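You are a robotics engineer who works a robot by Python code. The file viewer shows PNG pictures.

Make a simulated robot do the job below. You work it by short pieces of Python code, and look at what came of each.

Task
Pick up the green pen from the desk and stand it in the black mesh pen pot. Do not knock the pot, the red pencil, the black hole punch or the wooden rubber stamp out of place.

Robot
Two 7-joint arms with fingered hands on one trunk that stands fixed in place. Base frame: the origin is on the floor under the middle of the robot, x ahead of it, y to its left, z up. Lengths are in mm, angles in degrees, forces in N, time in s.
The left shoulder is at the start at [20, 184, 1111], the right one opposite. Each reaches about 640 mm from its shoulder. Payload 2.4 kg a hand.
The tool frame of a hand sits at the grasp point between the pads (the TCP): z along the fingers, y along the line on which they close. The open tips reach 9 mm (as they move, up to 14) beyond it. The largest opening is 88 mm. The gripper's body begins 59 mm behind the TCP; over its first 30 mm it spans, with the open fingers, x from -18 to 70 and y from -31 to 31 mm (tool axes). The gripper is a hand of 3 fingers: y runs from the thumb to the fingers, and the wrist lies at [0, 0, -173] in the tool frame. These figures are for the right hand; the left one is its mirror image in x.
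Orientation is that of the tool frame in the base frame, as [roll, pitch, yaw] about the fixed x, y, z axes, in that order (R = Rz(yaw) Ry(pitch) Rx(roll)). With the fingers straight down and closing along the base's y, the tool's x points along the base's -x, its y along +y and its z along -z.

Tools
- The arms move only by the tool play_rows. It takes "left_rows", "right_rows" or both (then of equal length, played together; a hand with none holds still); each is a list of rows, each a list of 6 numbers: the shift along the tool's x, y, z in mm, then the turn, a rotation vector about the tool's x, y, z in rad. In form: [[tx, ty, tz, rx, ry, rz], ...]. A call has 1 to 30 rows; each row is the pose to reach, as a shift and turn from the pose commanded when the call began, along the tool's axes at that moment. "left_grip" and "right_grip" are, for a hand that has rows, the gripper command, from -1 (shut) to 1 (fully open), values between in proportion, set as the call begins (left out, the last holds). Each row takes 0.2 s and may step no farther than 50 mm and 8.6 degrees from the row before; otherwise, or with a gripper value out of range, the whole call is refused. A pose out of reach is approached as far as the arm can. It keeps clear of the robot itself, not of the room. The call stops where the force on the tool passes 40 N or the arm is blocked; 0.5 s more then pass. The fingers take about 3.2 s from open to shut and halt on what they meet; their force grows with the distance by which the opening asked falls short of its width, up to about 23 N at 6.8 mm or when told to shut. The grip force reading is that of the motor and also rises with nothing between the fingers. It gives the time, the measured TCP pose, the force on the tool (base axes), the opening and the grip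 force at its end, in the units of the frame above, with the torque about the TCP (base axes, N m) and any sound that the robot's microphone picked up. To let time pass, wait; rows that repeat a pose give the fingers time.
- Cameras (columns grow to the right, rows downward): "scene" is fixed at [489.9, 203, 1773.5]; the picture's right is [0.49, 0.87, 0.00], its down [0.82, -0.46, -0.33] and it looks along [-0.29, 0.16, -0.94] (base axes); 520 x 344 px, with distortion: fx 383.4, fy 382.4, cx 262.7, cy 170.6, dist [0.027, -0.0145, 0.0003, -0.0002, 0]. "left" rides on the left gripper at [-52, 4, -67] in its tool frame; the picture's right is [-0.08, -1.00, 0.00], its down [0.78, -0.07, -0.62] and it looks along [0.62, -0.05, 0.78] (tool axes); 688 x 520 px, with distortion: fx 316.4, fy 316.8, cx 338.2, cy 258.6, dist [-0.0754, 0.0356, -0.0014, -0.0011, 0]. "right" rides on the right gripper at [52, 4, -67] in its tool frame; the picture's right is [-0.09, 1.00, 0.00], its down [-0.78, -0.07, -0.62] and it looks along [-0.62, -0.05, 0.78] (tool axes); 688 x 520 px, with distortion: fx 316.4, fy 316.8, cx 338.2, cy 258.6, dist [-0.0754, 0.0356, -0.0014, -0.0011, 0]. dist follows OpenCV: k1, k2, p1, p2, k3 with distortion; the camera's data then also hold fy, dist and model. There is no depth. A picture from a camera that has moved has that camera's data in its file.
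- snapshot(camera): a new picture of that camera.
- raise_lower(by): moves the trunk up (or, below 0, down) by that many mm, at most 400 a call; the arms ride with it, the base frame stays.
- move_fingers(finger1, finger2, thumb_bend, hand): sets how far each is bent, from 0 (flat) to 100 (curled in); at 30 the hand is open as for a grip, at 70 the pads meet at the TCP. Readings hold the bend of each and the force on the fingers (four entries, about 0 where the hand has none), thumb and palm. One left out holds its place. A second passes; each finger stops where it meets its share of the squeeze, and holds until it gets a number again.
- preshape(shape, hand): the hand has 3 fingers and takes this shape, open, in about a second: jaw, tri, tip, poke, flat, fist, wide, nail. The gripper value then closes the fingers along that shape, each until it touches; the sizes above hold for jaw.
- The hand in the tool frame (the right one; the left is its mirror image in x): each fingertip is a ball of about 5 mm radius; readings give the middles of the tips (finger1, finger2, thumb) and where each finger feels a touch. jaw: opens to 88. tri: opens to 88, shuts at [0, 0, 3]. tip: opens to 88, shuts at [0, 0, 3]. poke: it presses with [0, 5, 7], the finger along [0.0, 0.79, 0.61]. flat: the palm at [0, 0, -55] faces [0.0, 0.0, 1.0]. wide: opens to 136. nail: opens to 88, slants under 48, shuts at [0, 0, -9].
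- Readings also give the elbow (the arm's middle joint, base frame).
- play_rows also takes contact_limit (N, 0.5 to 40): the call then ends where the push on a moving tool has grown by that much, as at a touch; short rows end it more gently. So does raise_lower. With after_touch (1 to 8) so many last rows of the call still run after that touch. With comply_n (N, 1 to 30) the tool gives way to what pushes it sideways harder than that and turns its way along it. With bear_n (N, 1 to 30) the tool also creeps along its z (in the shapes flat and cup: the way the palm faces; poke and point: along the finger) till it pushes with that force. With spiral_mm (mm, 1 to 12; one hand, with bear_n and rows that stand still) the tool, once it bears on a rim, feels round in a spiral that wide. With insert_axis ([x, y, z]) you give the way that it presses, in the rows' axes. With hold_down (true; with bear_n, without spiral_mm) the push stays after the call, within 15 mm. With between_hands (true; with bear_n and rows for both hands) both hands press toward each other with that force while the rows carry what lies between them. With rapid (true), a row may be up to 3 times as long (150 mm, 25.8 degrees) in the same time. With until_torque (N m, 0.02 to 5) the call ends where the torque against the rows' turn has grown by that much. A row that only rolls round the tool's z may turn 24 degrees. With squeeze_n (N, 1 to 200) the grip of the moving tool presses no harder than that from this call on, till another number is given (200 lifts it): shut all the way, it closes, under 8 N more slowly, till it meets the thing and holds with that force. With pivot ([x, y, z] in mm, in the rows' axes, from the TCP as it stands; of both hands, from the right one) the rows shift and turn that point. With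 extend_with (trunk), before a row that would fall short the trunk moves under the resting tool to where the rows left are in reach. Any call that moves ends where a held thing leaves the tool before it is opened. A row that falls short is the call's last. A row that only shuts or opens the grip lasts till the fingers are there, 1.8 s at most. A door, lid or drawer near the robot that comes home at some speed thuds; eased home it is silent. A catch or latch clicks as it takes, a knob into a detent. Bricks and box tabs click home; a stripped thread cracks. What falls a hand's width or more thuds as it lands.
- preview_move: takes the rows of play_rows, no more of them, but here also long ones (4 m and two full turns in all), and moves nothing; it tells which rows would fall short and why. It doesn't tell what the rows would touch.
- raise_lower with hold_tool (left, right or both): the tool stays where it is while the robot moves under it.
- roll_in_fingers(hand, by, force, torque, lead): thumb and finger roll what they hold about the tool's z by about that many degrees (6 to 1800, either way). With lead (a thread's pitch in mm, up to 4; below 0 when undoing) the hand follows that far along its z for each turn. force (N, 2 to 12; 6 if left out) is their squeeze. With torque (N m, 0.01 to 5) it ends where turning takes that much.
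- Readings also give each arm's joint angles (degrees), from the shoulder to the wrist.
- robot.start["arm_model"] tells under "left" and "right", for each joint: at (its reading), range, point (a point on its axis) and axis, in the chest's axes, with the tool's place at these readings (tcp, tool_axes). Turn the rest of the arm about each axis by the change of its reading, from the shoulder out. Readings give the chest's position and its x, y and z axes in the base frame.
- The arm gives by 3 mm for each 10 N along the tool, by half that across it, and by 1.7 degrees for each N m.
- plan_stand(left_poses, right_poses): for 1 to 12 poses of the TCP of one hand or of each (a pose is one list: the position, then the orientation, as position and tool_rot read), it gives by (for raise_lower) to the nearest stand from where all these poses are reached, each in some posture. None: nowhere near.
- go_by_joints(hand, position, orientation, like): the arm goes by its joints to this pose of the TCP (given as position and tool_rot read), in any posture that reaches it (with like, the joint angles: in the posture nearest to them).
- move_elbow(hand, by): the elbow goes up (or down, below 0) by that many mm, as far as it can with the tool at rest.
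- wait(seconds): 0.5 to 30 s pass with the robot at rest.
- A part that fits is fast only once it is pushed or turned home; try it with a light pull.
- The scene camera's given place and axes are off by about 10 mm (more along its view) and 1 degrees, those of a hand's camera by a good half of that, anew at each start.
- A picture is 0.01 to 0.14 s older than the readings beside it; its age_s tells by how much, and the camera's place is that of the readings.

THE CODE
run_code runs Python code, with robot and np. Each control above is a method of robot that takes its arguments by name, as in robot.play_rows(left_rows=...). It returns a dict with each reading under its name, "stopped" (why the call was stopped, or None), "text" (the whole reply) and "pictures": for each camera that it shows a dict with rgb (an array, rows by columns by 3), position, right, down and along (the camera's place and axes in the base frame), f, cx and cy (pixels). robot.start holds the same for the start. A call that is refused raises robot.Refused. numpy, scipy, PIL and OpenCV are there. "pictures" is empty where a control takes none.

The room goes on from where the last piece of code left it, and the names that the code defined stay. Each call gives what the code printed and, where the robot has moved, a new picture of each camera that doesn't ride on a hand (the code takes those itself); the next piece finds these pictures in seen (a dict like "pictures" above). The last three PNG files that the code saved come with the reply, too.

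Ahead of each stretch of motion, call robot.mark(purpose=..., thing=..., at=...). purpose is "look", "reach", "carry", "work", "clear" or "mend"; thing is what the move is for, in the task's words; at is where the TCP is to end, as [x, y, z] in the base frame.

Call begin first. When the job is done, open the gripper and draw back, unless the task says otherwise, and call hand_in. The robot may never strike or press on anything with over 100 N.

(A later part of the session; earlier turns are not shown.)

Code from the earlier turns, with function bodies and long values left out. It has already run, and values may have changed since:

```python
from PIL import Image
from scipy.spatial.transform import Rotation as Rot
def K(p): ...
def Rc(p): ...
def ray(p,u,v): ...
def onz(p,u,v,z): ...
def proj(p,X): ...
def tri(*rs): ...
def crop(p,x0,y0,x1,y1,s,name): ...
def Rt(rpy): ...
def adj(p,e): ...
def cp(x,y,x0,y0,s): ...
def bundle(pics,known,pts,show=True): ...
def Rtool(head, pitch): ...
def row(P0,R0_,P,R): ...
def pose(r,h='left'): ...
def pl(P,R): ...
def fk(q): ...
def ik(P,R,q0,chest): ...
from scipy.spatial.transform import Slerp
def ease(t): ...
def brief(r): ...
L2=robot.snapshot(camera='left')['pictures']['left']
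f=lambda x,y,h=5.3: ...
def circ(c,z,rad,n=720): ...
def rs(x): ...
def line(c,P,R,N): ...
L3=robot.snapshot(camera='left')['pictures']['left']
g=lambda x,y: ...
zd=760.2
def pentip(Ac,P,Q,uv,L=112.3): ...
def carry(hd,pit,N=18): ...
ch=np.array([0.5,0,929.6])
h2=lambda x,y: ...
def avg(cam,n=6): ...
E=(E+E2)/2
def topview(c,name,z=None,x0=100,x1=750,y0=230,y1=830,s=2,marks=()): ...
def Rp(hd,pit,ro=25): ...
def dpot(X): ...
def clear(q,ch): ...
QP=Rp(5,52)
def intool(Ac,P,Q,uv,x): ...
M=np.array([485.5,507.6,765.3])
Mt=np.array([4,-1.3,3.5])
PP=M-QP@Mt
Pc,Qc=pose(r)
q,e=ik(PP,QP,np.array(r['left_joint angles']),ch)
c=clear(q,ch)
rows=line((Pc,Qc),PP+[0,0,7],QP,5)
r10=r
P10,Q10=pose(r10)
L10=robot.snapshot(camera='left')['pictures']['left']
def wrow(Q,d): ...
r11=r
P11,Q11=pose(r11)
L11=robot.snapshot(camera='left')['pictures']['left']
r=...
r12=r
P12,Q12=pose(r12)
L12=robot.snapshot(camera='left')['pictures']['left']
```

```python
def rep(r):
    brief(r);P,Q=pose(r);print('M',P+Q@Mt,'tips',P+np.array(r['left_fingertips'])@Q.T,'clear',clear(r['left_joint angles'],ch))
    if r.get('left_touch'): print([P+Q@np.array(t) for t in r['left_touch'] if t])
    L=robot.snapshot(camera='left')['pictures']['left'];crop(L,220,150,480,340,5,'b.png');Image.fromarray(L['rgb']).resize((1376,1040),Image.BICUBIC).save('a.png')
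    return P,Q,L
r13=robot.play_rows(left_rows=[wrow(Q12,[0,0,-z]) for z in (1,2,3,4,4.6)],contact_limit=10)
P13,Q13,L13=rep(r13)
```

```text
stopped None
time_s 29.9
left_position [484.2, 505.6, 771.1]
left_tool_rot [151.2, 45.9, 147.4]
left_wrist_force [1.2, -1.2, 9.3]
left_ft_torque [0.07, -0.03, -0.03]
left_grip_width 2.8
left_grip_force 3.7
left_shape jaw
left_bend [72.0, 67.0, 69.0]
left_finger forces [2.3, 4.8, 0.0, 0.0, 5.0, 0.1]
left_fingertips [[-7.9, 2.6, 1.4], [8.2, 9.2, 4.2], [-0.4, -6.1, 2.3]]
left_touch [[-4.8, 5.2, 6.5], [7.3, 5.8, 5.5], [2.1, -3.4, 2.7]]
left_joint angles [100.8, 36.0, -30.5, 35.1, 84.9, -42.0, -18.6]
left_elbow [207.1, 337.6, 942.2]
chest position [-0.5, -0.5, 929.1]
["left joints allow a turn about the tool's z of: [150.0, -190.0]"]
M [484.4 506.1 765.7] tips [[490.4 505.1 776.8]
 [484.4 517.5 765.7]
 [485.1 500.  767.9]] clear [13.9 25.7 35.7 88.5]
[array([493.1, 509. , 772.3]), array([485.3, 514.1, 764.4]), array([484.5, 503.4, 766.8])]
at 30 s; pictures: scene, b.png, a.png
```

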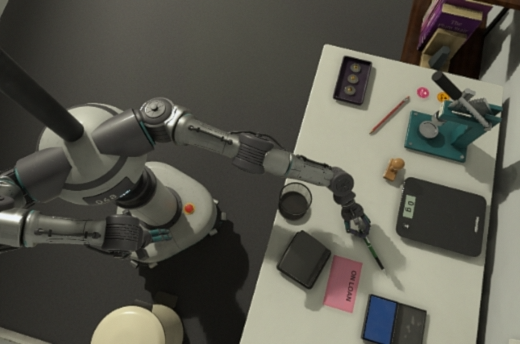

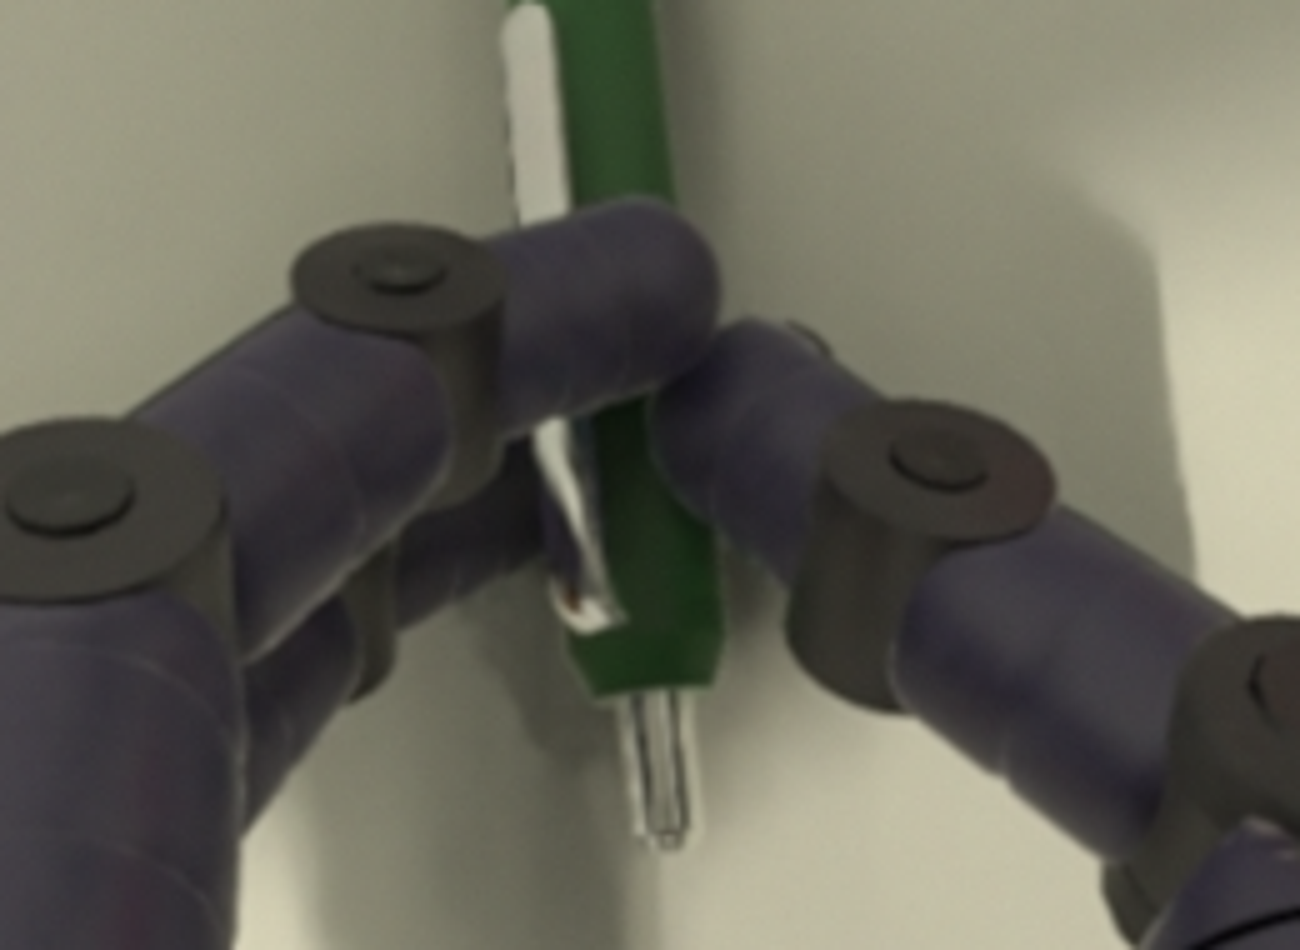

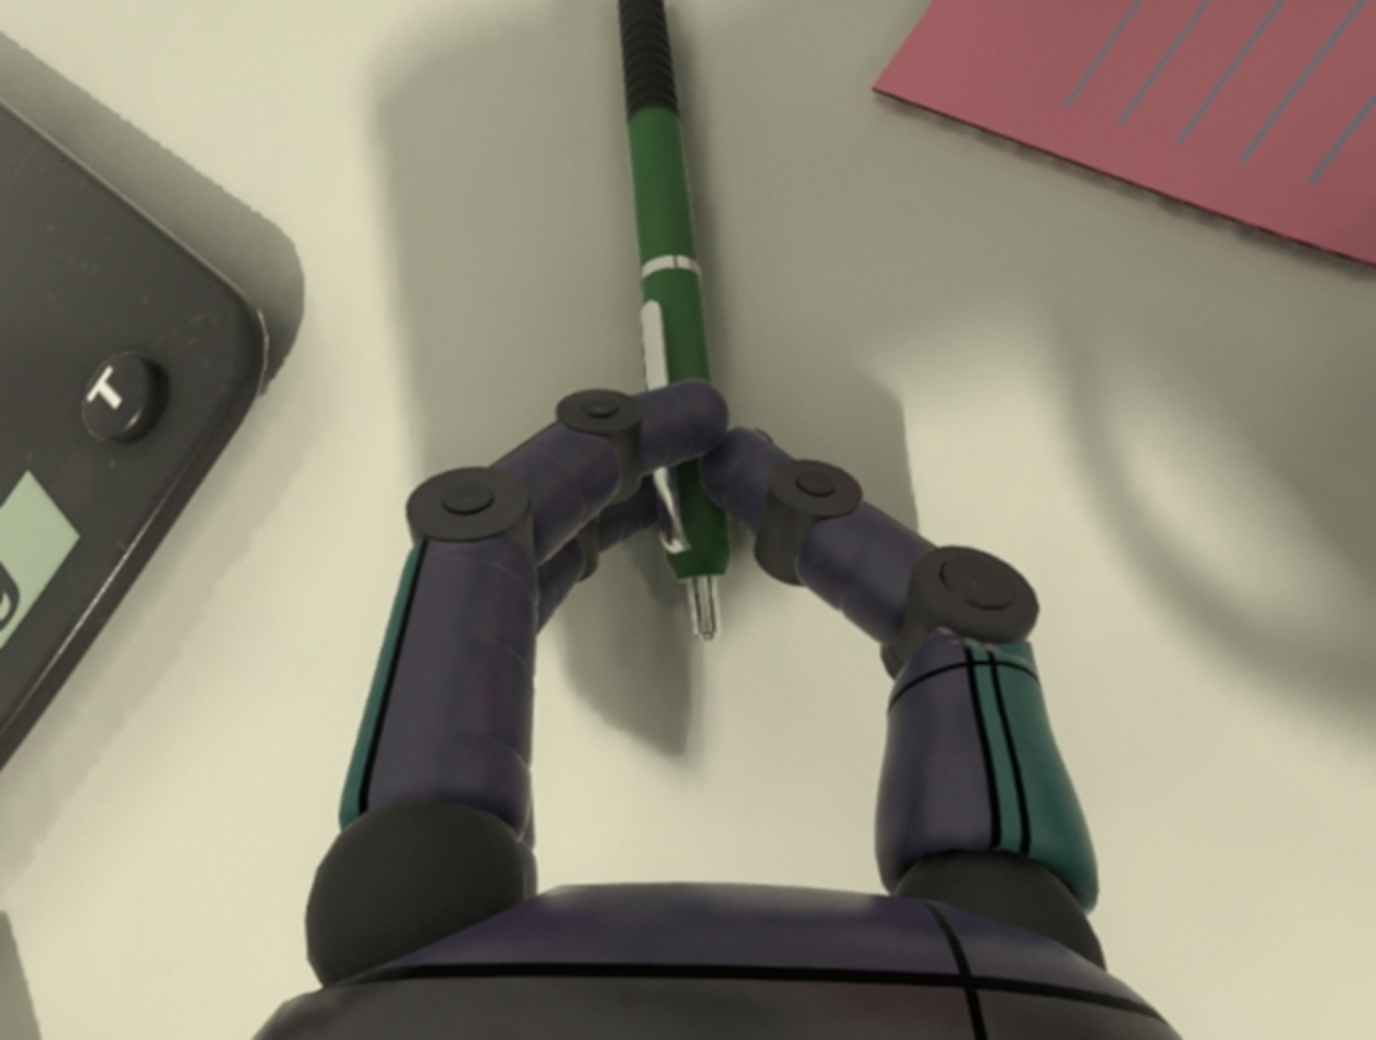

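```python
robot.mark(purpose='carry',thing='green pen',at=[325,385,880])
r14=robot.play_rows(left_rows=[wrow(Q13,d) for d in ([0,0,3],[0,0,8],[-2,0,14],[-6,.3,21],[-13,.7,28],[-22,1.3,34],[-29,1.7,38])])
P14,Q14,L14=rep(r14)
S14=avg('scene',3);crop(S14,265,150,425,290,7,'c.png')
```

```text
stopped None
time_s 32.5
left_position [454.0, 506.8, 805.6]
left_tool_rot [151.5, 45.5, 147.6]
left_wrist_force [-0.8, -0.3, 0.6]
left_ft_torque [-0.03, -0.02, 0.01]
left_grip_width 0.0
left_grip_force 2.7
left_shape jaw
left_bend [72.0, 72.0, 71.0]
left_finger forces [0.0, 0.1, 0.0, 0.1, 0.1, 0.0]
left_fingertips [[-8.3, 2.2, 2.5], [7.8, 2.2, 3.2], [-0.3, -3.9, 1.8]]
left_joint angles [118.6, 35.0, -34.6, 55.2, 83.2, -41.7, -29.2]
left_elbow [197.2, 333.9, 1003.4]
chest position [0.0, 0.4, 930.1]
["left joints allow a turn about the tool's z of: [150.0, -200.0]"]
M [454.1 507.3 800.2] tips [[461.3 505.9 810.7]
 [452.3 512.  798.8]
 [454.9 503.2 803.4]] clear [53.7 43.4 43.6 69.4]
at 33 s; pictures: scene, b.png, a.png, c.png
```

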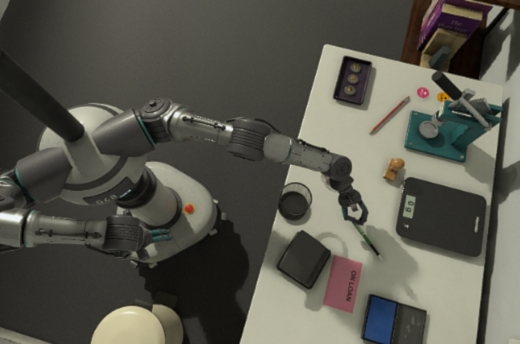

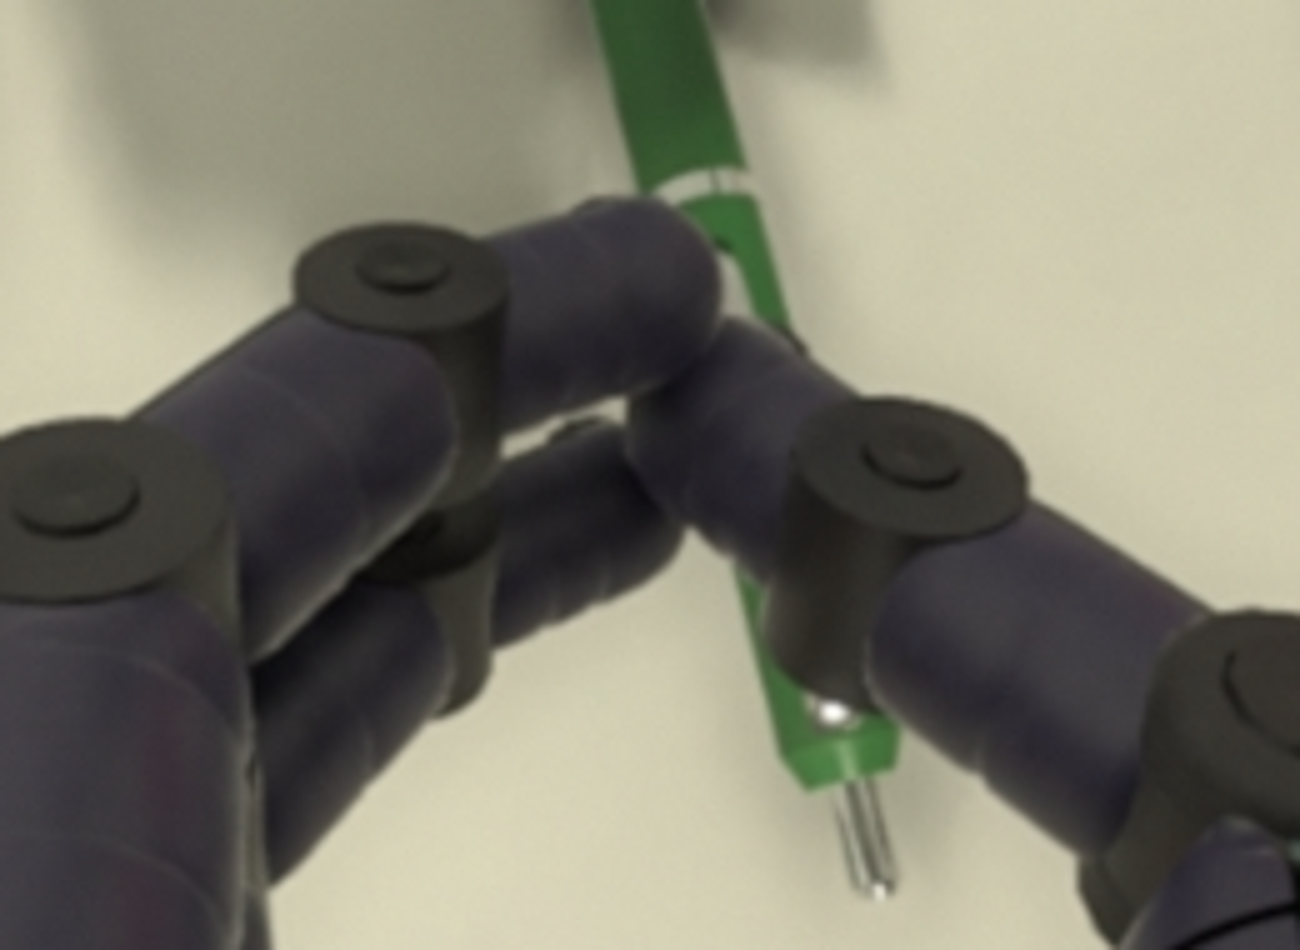

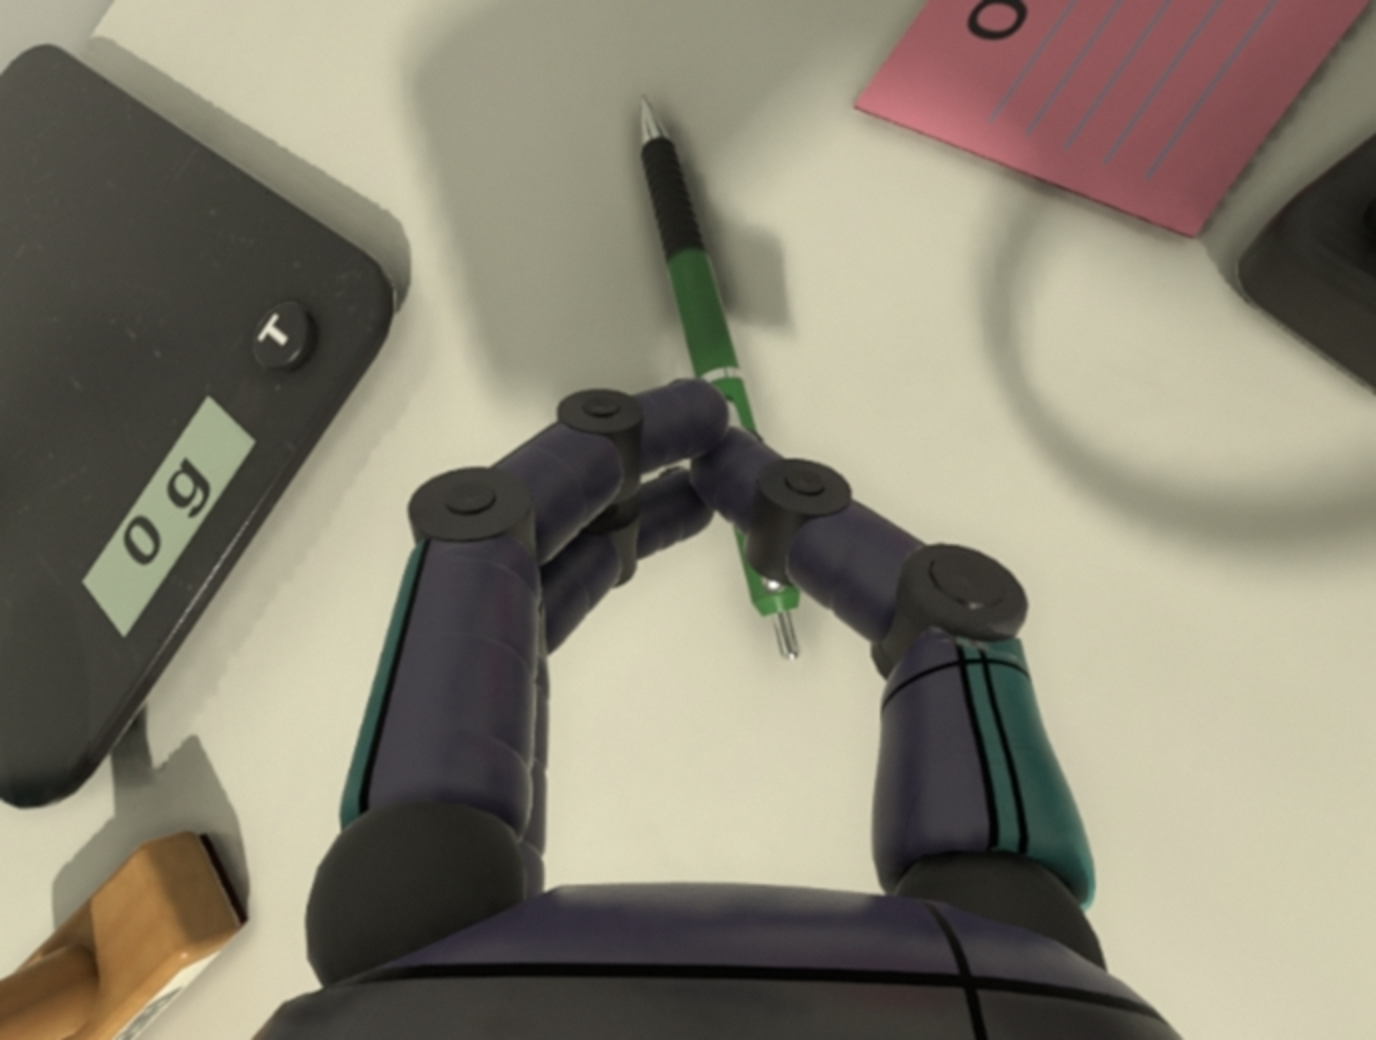

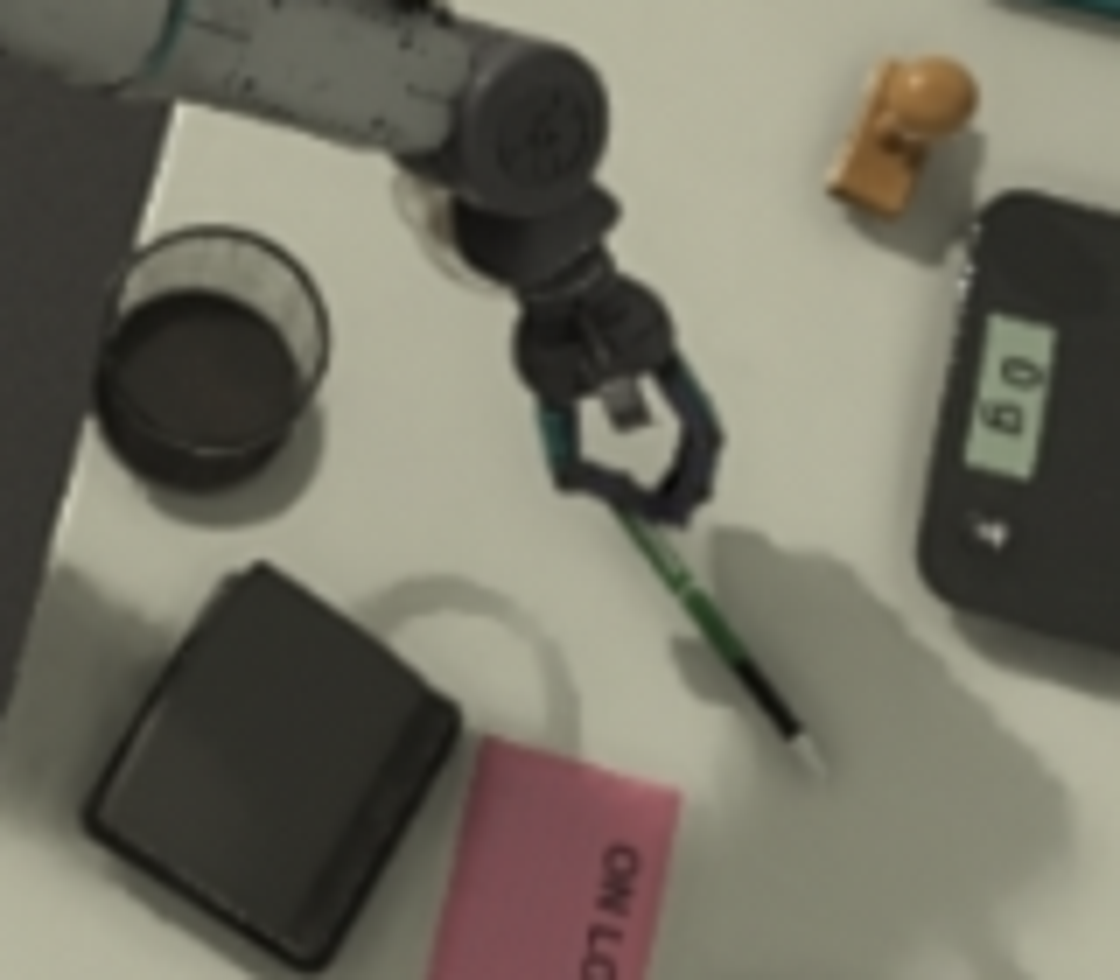

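```python
A14=adj(L14,E[1])
pt=onz(A14,*h2(644,95),zd+5);pe=onz(A14,*h2(791,656),zd+5);pu=(pt-pe)/np.linalg.norm(pt-pe);print(pe,pt,np.degrees(np.arctan2(pu[1],pu[0])))
A=adj(L2,E[1]);A3=adj(L3,E[1])
for c,xy in [(A,(20,519)),(A,(180,535)),(A,(630,582)),(A,(900,609)),(A3,(20,716)),(A3,(200,733)),(A3,(560,767)),(A3,(880,795))]:
    p=onz(c,*h2(*xy),zd-1);print(p,p[0]+p[1])
def simul(ws,q,prev,n=6,show=True):
    for k in ws:
        sl=Slerp([0,1],Rot.from_matrix([prev[1],k[1]]));mn=np.full(4,1e3)
        for t in np.arange(1,n+1)/n: q,e=ik(prev[0]+(k[0]-prev[0])*t,sl(t).as_matrix(),q,ch);mn=np.minimum(mn,clear(q,ch))
        prev=k
        if show: print('  ',k[0],q,round(e,1),fk(q)[2][3]+ch,mn)
    return q
def atM(M,R,m=None): return (np.array(M,float)-R@(Mt if m is None else m),R)
M=pe+pu*25
for ex,ey in ((160,490),(130,520),(100,550)):
    ws=[atM(M,Rp(2,48)),atM([300,520,765],Rp(4,48)),atM([ex,ey,765],Rp(40,48)),atM([ex,ey,765],Rp(40,78,15)),atM([ex+20,ey,820],Rp(40,70,15)),atM([250,450,950],Rp(40,35,10)),atM([305,365,990],Rp(40,15,0)),atM([315,372,875],Rp(40,22,0))]
    print(ex,ey,robot.preview_move(left_rows=[row(P14,Q14,*k) for k in ws])['text'].split('\n')[0])
    simul(ws,np.array(r14['left_joint angles']),(P14,Q14))
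```

```text
[427.3 502.9 765.2] [565.7 515.8 765.2] 5.334902227455226
[ 27.8 635.3 759.2] 663.0935165483144
[ 62.4 601.6 759.2] 664.0226324000682
[164.6 501.3 759.2] 665.8751598637859
[229.4 436.9 759.2] 666.2440675548146
[ 60.6 600.7 759.2] 661.3156485555083
[ 89.4 572.  759.2] 661.3848511764265
[153.  511.6 759.2] 664.621710565504
[211.5 452.4 759.2] 663.901253166121
160 490 every row is in reach
   [452.4 504.7 770.6] [110.6  36.3 -33.   49.   81.3 -44.6 -26.8] 0.0 [200.7 337.1 974.1] [33.9 33.6 39.8 67.3]
   [300.2 519.5 770.4] [142.3  43.1 -53.6  90.   88.4 -48.4 -64.6] 0.0 [ 130.6  362.9 1047.3] [46.1 39.1 40.4 40.2]
   [160.5 489.7 770.4] [151.1  33.2 -73.7 133.3 130.4 -55.6 -90.5] 0.0 [ 116.8  336.  1089.7] [139.5 124.8  78.   54.4]
   [157.9 488.5 769.8] [ 157.1   58.2  -74.3  133.1  137.3  -94.3 -107.2] 0.0 [  67.6  400.7 1023.7] [199.2 190.5 142.2 114.4]
   [178.4 489.  825.1] [159.8  34.4 -75.5 139.8 139.1 -75.5 -94. ] 0.0 [  89.7  340.3 1099.3] [205.6 190.6 128.5  98. ]
   [250.7 451.4 955.3] [150.3  -9.3 -77.8 110.7  63.4 -52.5  19.8] 0.0 [ 144.2  170.7 1135.7] [193.8 177.8 102.5  66. ]
   [306.4 367.9 994.4] [139.9 -15.4 -79.8  84.6  49.9 -85.7  61.7] 0.0 [ 176.9  145.3 1108.4] [241.4 225.4 130.4  87.6]
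   [316.  374.5 879.7] [132.1 -20.2 -70.  109.7  68.7 -58.9  46.3] 0.0 [ 199.2  124.5 1079.4] [158.7 142.7  42.4   8.7]
130 520 every row is in reach
   [452.4 504.7 770.6] [110.6  36.3 -33.   49.   81.3 -44.6 -26.8] 0.0 [200.7 337.1 974.1] [33.9 33.6 39.8 67.3]
   [300.2 519.5 770.4] [142.3  43.1 -53.6  90.   88.4 -48.4 -64.6] 0.0 [ 130.6  362.9 1047.3] [46.1 39.1 40.4 40.2]
   [130.5 519.7 770.4] [154.4  38.7 -82.3 125.7 120.6 -56.3 -85.9] 0.0 [  97.2  354.1 1082. ] [145.5 131.5  85.   61. ]
   [127.9 518.5 769.8] [ 164.8   60.1  -87.1  125.3  130.5  -91.3 -101. ] 0.0 [  46.8  404.6 1022.8] [224.9 223.5 181.2 155.6]
   [148.4 519.  825.1] [163.2  38.6 -85.4 132.2 129.8 -74.9 -88.9] 0.0 [  71.6  353.6 1092.8] [232.8 221.9 167.5 139.8]
   [250.7 451.4 955.3] [146.8 -10.  -81.  110.7  66.9 -55.9  17.9] 0.0 [ 155.1  168.3 1128.5] [208.9 192.9 115.6  75.1]
   [306.4 367.9 994.4] [137.6 -15.8 -83.   84.6  52.4 -87.5  60.2] 0.0 [ 182.7  144.2 1102.9] [241.4 225.4 130.4  87.6]
   [316.  374.5 879.7] [129.  -21.2 -73.5 109.7  71.5 -62.1  45. ] 0.0 [ 205.4  121.1 1070. ] [158.7 142.7  42.4   8.7]
100 550 every row is in reach
   [452.4 504.7 770.6] [110.6  36.3 -33.   49.   81.3 -44.6 -26.8] 0.0 [200.7 337.1 974.1] [33.9 33.6 39.8 67.3]
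   [300.2 519.5 770.4] [142.3  43.1 -53.6  90.   88.4 -48.4 -64.6] 0.0 [ 130.6  362.9 1047.3] [46.1 39.1 40.4 40.2]
   [100.5 549.7 770.4] [156.3  44.4 -89.8 116.6 112.5 -58.6 -79.7] 0.0 [  81.7  370.1 1069.8] [151.3 138.3  92.   67.7]
   [ 97.9 548.5 769.8] [169.5  62.6 -97.  115.9 125.8 -90.1 -93.3] 0.0 [  33.   408.4 1016.2] [245.  258.5 221.1 197.2]
   [118.4 549.  825.1] [165.3  43.  -93.6 123.1 122.7 -75.7 -82.4] 0.0 [  58.6  366.4 1082.3] [255.6 255.5 207.4 181.8]
   [250.7 451.4 955.3] [142.8 -10.4 -84.8 110.7  70.5 -59.9  16.1] 0.0 [ 167.4  166.4 1119.5] [219.8 203.8 123.   79.9]
   [306.4 367.9 994.4] [134.9 -16.  -86.8  84.6  55.3 -89.8  58.6] 0.0 [ 189.3  143.4 1096.3] [241.4 225.4 130.4  87.6]
   [316.  374.5 879.7] [125.3 -22.1 -77.6 109.7  74.4 -65.6  43.8] 0.0 [ 212.3  118.  1059. ] [158.7 142.7  42.4   8.7]
at 33 s; pictures: scene
```

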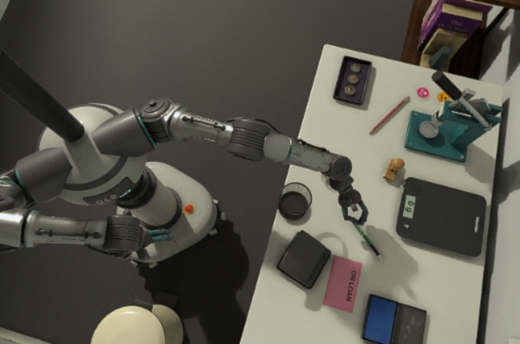

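```python
M=pe+pu*25+[0,.3,0];M[2]=766.2;QP=Rp(5,52,26);PP=M-QP@Mt
robot.mark(purpose='mend',thing='green pen',at=[float(v) for v in PP])
rows=line((P14,Q14),PP,QP,8)
r15=robot.play_rows(left_rows=rows,left_grip=-0.66)
P15,Q15,L15=rep(r15)
```

```text
stopped None
time_s 34.8
left_position [454.1, 505.5, 772.5]
left_tool_rot [150.9, 45.1, 147.3]
left_wrist_force [-0.7, 0.8, 1.5]
left_ft_torque [-0.02, 0.04, 0.07]
left_grip_width 15.0
left_grip_force 0.1
left_shape jaw
left_bend [63.0, 63.0, 63.0]
left_finger forces [0.0, 0.0, 0.0, 0.0, 1.6, 0.0]
left_fingertips [[-8.0, 12.8, 3.2], [8.4, 12.9, 4.6], [-0.3, -11.9, 2.1]]
left_touch [None, None, [4.1, -14.4, 9.2]]
left_joint angles [114.2, 37.0, -29.3, 55.2, 86.4, -38.6, -35.7]
left_elbow [198.7, 339.2, 985.8]
chest position [0.0, 0.3, 930.1]
["left joints allow a turn about the tool's z of: [140.0, -200.0]"]
M [454.2 506.1 767.1] tips [[463.7 514.5 780.6]
 [455.1 520.9 768.1]
 [453.8 494.6 767.3]] clear [29.7 24.3 32.  67.4]
[array([456.3, 494.5, 759. ])]
at 35 s; pictures: scene, b.png, a.png
```

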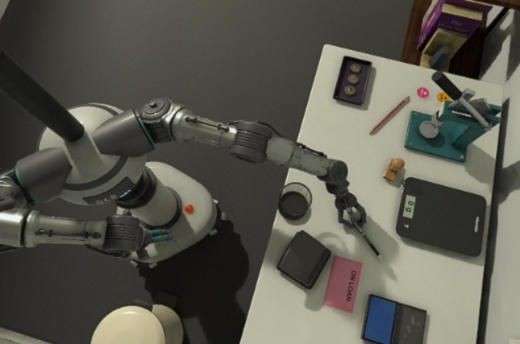

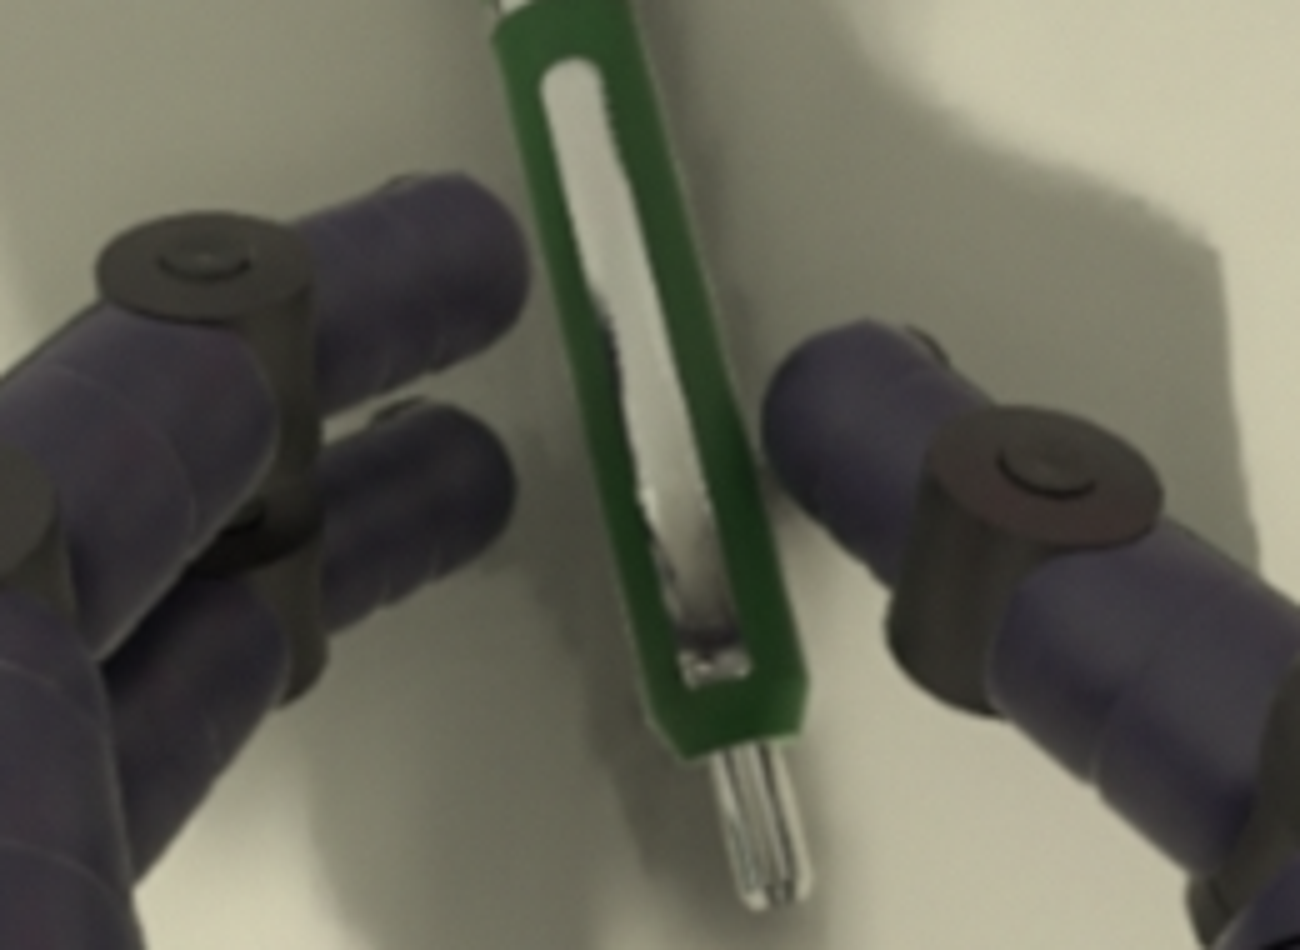

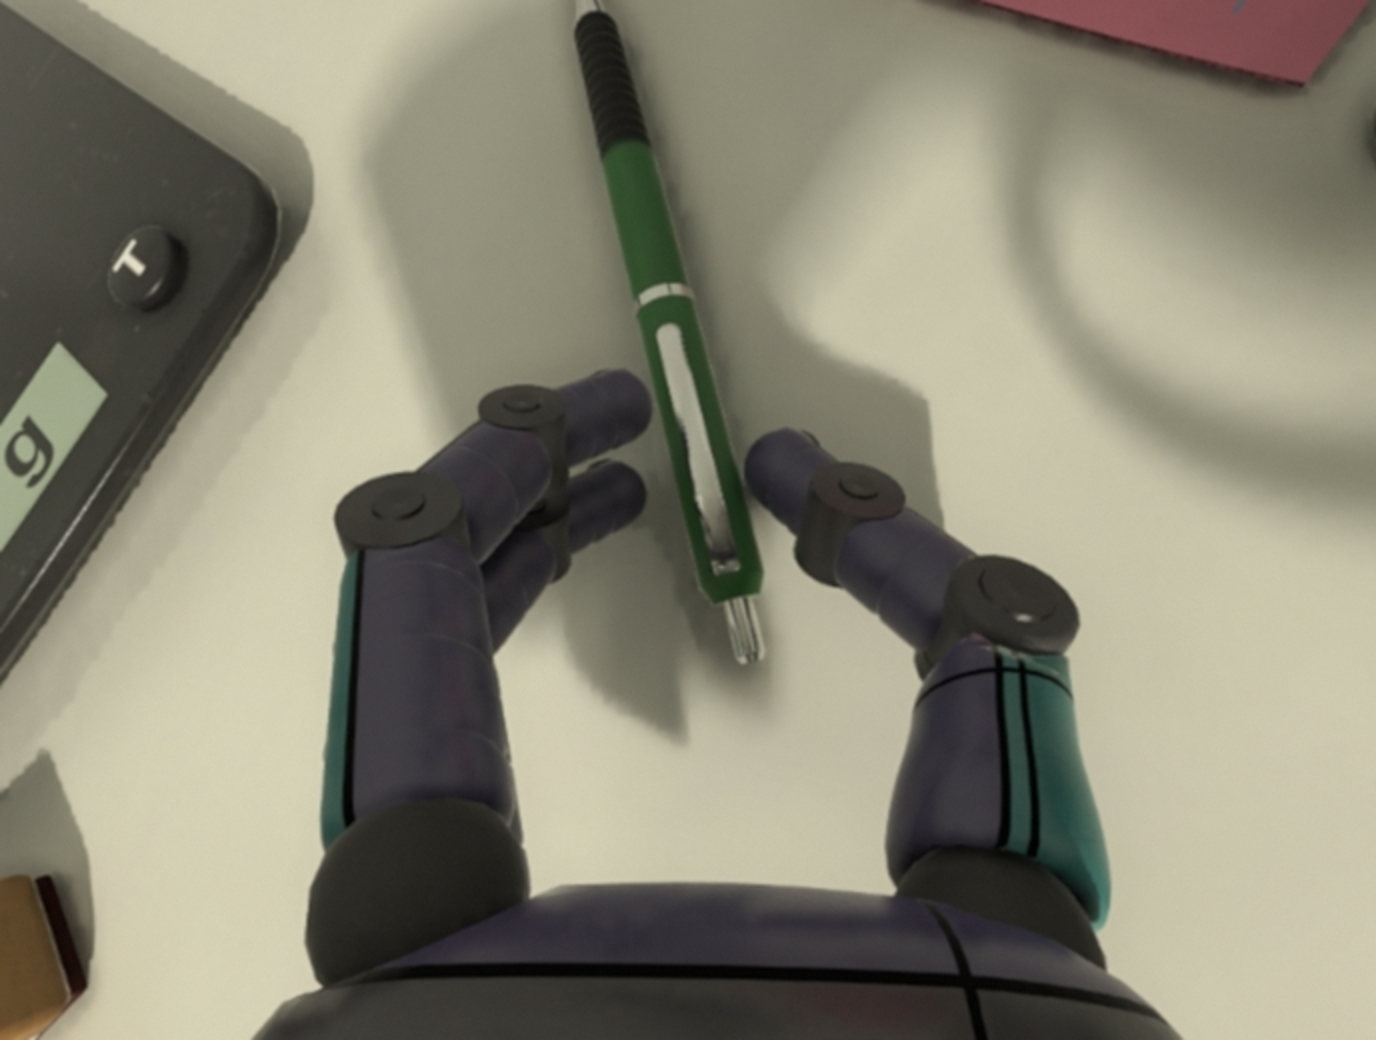

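```python
r16=robot.play_rows(left_rows=[wrow(Q15,[0,0,-z]) for z in (1.5,3,4,4.6,4.6,4.6)],left_grip=-1,squeeze_n=5)
P16,Q16,L16=rep(r16)
```

```text
stopped None
time_s 36.2
left_position [454.8, 505.5, 771.0]
left_tool_rot [150.6, 45.2, 147.0]
left_wrist_force [1.8, -0.7, 7.6]
left_mean force [1.82, -0.86, 7.61]
left_ft_torque [0.03, -0.06, 0.0]
left_grip_width 5.0
left_grip_force 5.1
left_shape jaw
left_bend [67.0, 67.0, 68.0]
left_finger forces [4.1, 3.3, 0.0, 0.0, 6.4, 0.0]
left_fingertips [[-7.6, 7.9, 4.1], [8.1, 7.2, 3.9], [0.1, -7.1, 1.7]]
left_touch [[-5.9, 7.5, 8.7], [7.6, 5.4, 6.1], [3.7, -4.6, 3.7]]
left_joint angles [113.6, 37.4, -28.7, 54.8, 86.8, -38.5, -36.4]
left_elbow [198.1, 337.5, 982.3]
chest position [-0.5, -1.2, 929.5]
["left joints allow a turn about the tool's z of: [130.0, -200.0]"]
M [454.9 506.1 765.6] tips [[464.  510.2 776.6]
 [454.4 515.5 765.3]
 [454.8 499.1 767.4]] clear [28.1 23.9 32.1 68. ]
[array([466.5, 510.8, 772.4]), array([456.1, 513.8, 763.7]), array([454.7, 503. , 764.5])]
at 36 s; pictures: scene, b.png, a.png
```

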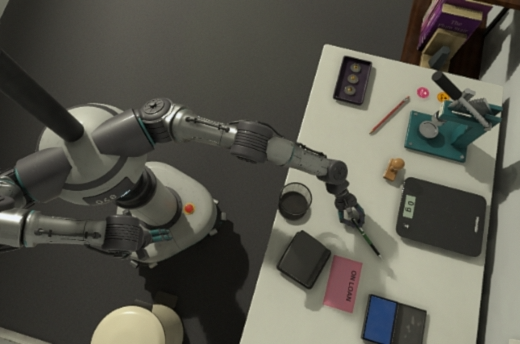

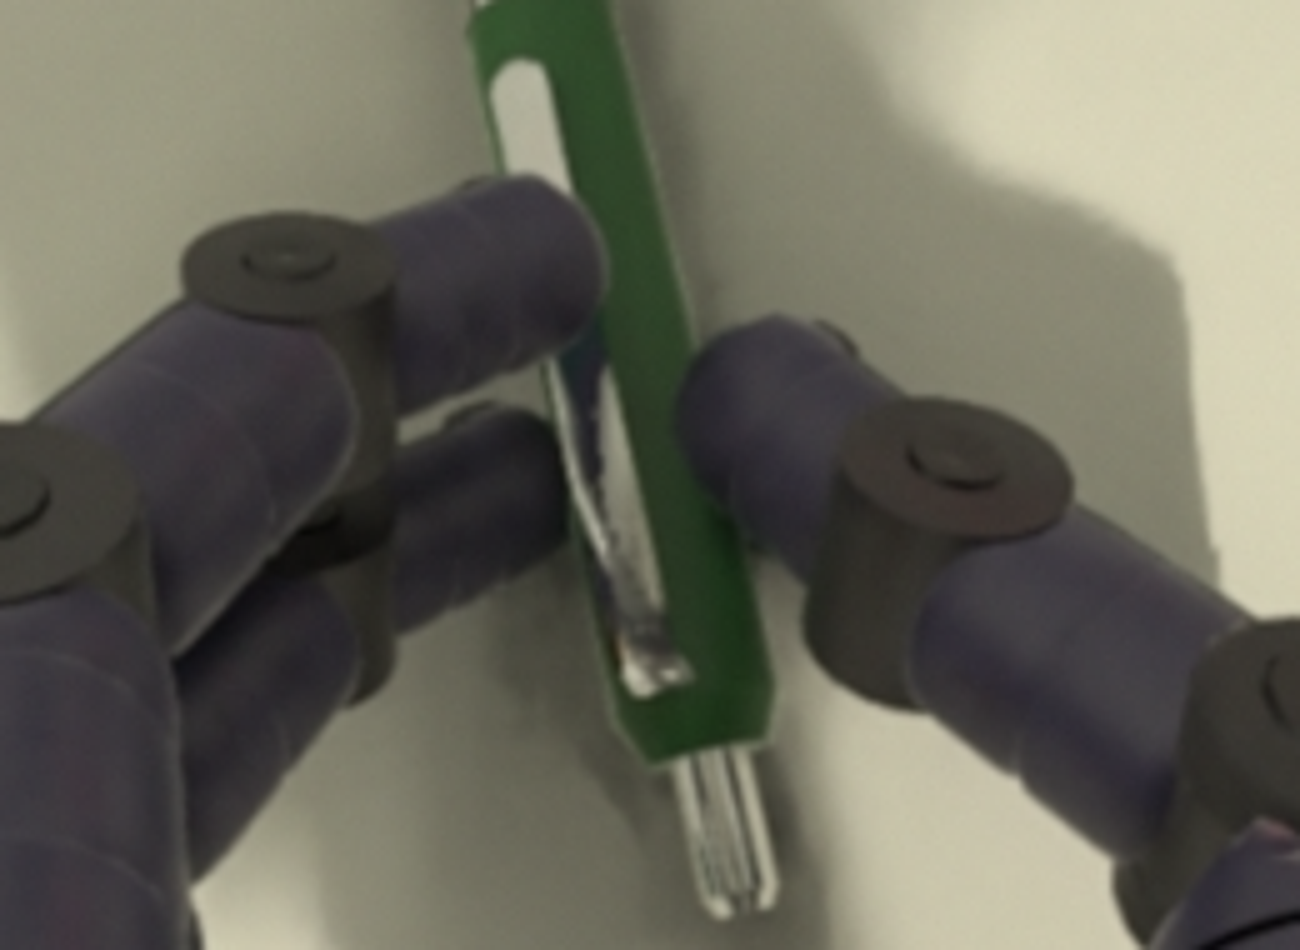

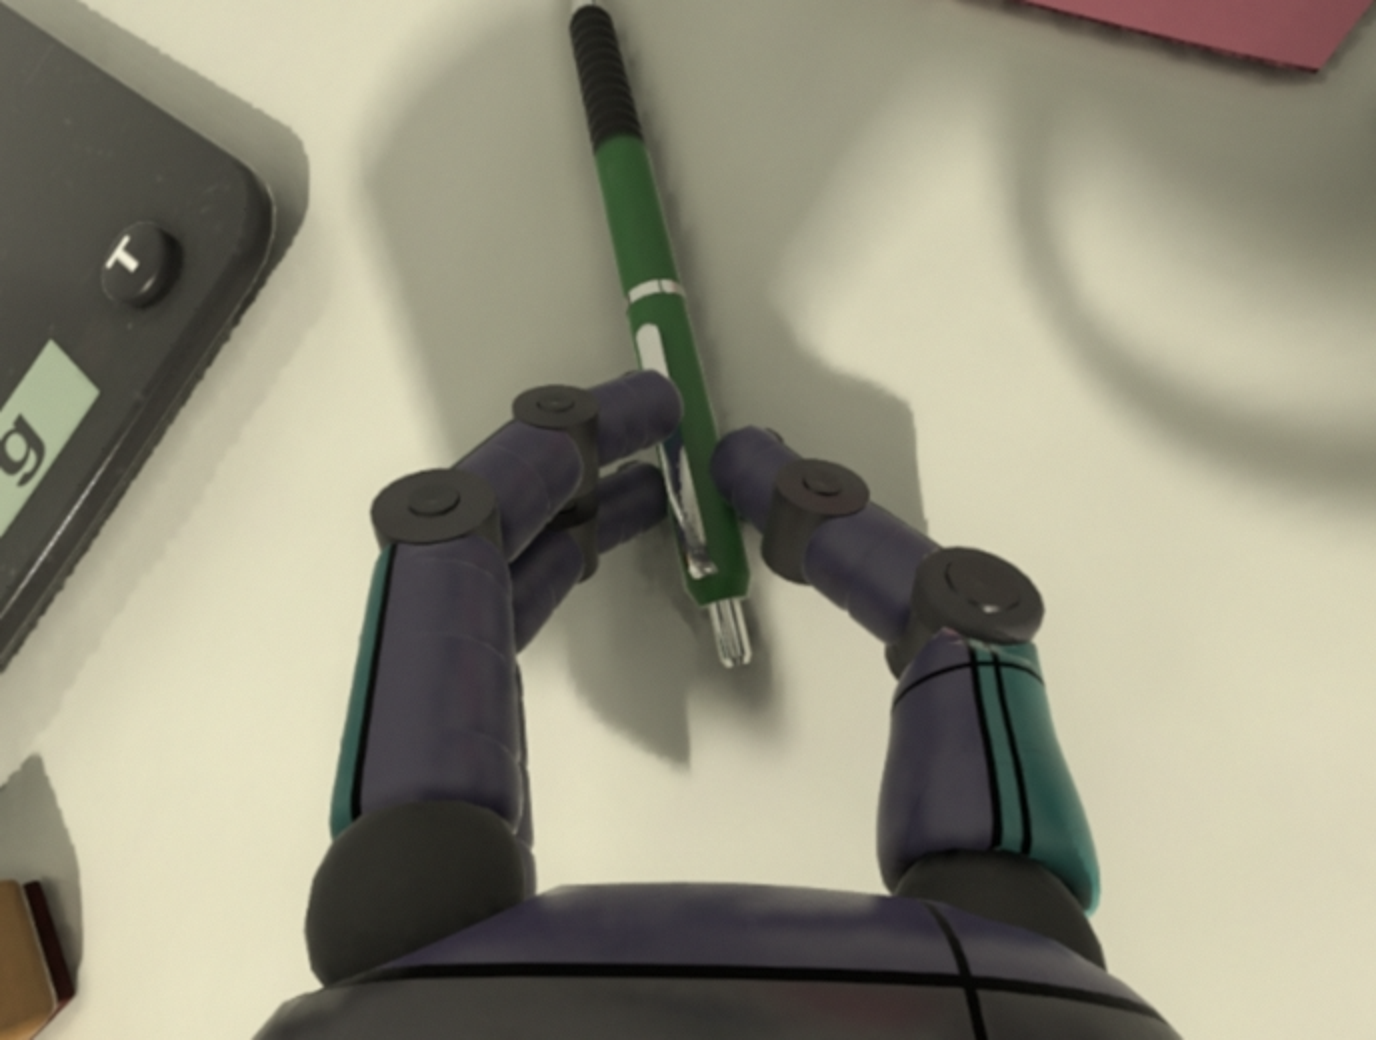

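```python
robot.mark(purpose='mend',thing='green pen',at=[150,497,771])
N=11;rows=[];q=np.array(r16['left_joint angles']);mn=np.full(4,1e3)
for i in range(1,N+1):
    t=ease(i/N);d=np.array([-140*t,22*t,min(2,1.2*i)]);rows.append(wrow(Q16,d));q,e=ik(P16+d,Q16,q,ch);mn=np.minimum(mn,clear(q,ch))
print(mn);assert mn.min()>20
r17=robot.play_rows(left_rows=rows)
P17,Q17,L17=rep(r17)
```

```text
[30.5 24.9 32.5 44.1]
stopped None
time_s 38.8
left_position [315.4, 527.4, 770.6]
left_tool_rot [150.6, 45.2, 146.9]
left_wrist_force [2.8, -0.7, 5.9]
left_ft_torque [0.03, -0.06, -0.04]
left_grip_width 5.9
left_grip_force 4.9
left_shape jaw
left_bend [69.0, 67.0, 68.0]
left_finger forces [3.1, 5.0, 0.0, 0.1, 4.5, 0.0]
left_fingertips [[-7.9, 6.7, 3.0], [8.0, 8.9, 4.0], [0.1, -7.1, 1.7]]
left_touch [[-6.5, 5.2, 6.6], [9.0, 7.2, 6.4], [2.6, -3.9, 4.2]]
left_joint angles [141.1, 46.0, -50.0, 86.8, 92.1, -47.6, -67.6]
left_elbow [128.2, 367.6, 1037.0]
chest position [0.2, 0.1, 930.4]
["left joints allow a turn about the tool's z of: [140.0, -240.0]"]
M [315.6 528.  765.2] tips [[323.7 530.7 776.7]
 [315.5 539.  765.5]
 [315.4 521.  767. ]] clear [124.8 112.7  73.3  57.6]
[array([325.4, 530.2, 773. ]), array([316.4, 538. , 762.8]), array([316.4, 525.1, 764.8])]
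at 39 s; pictures: scene, b.png, a.png
```

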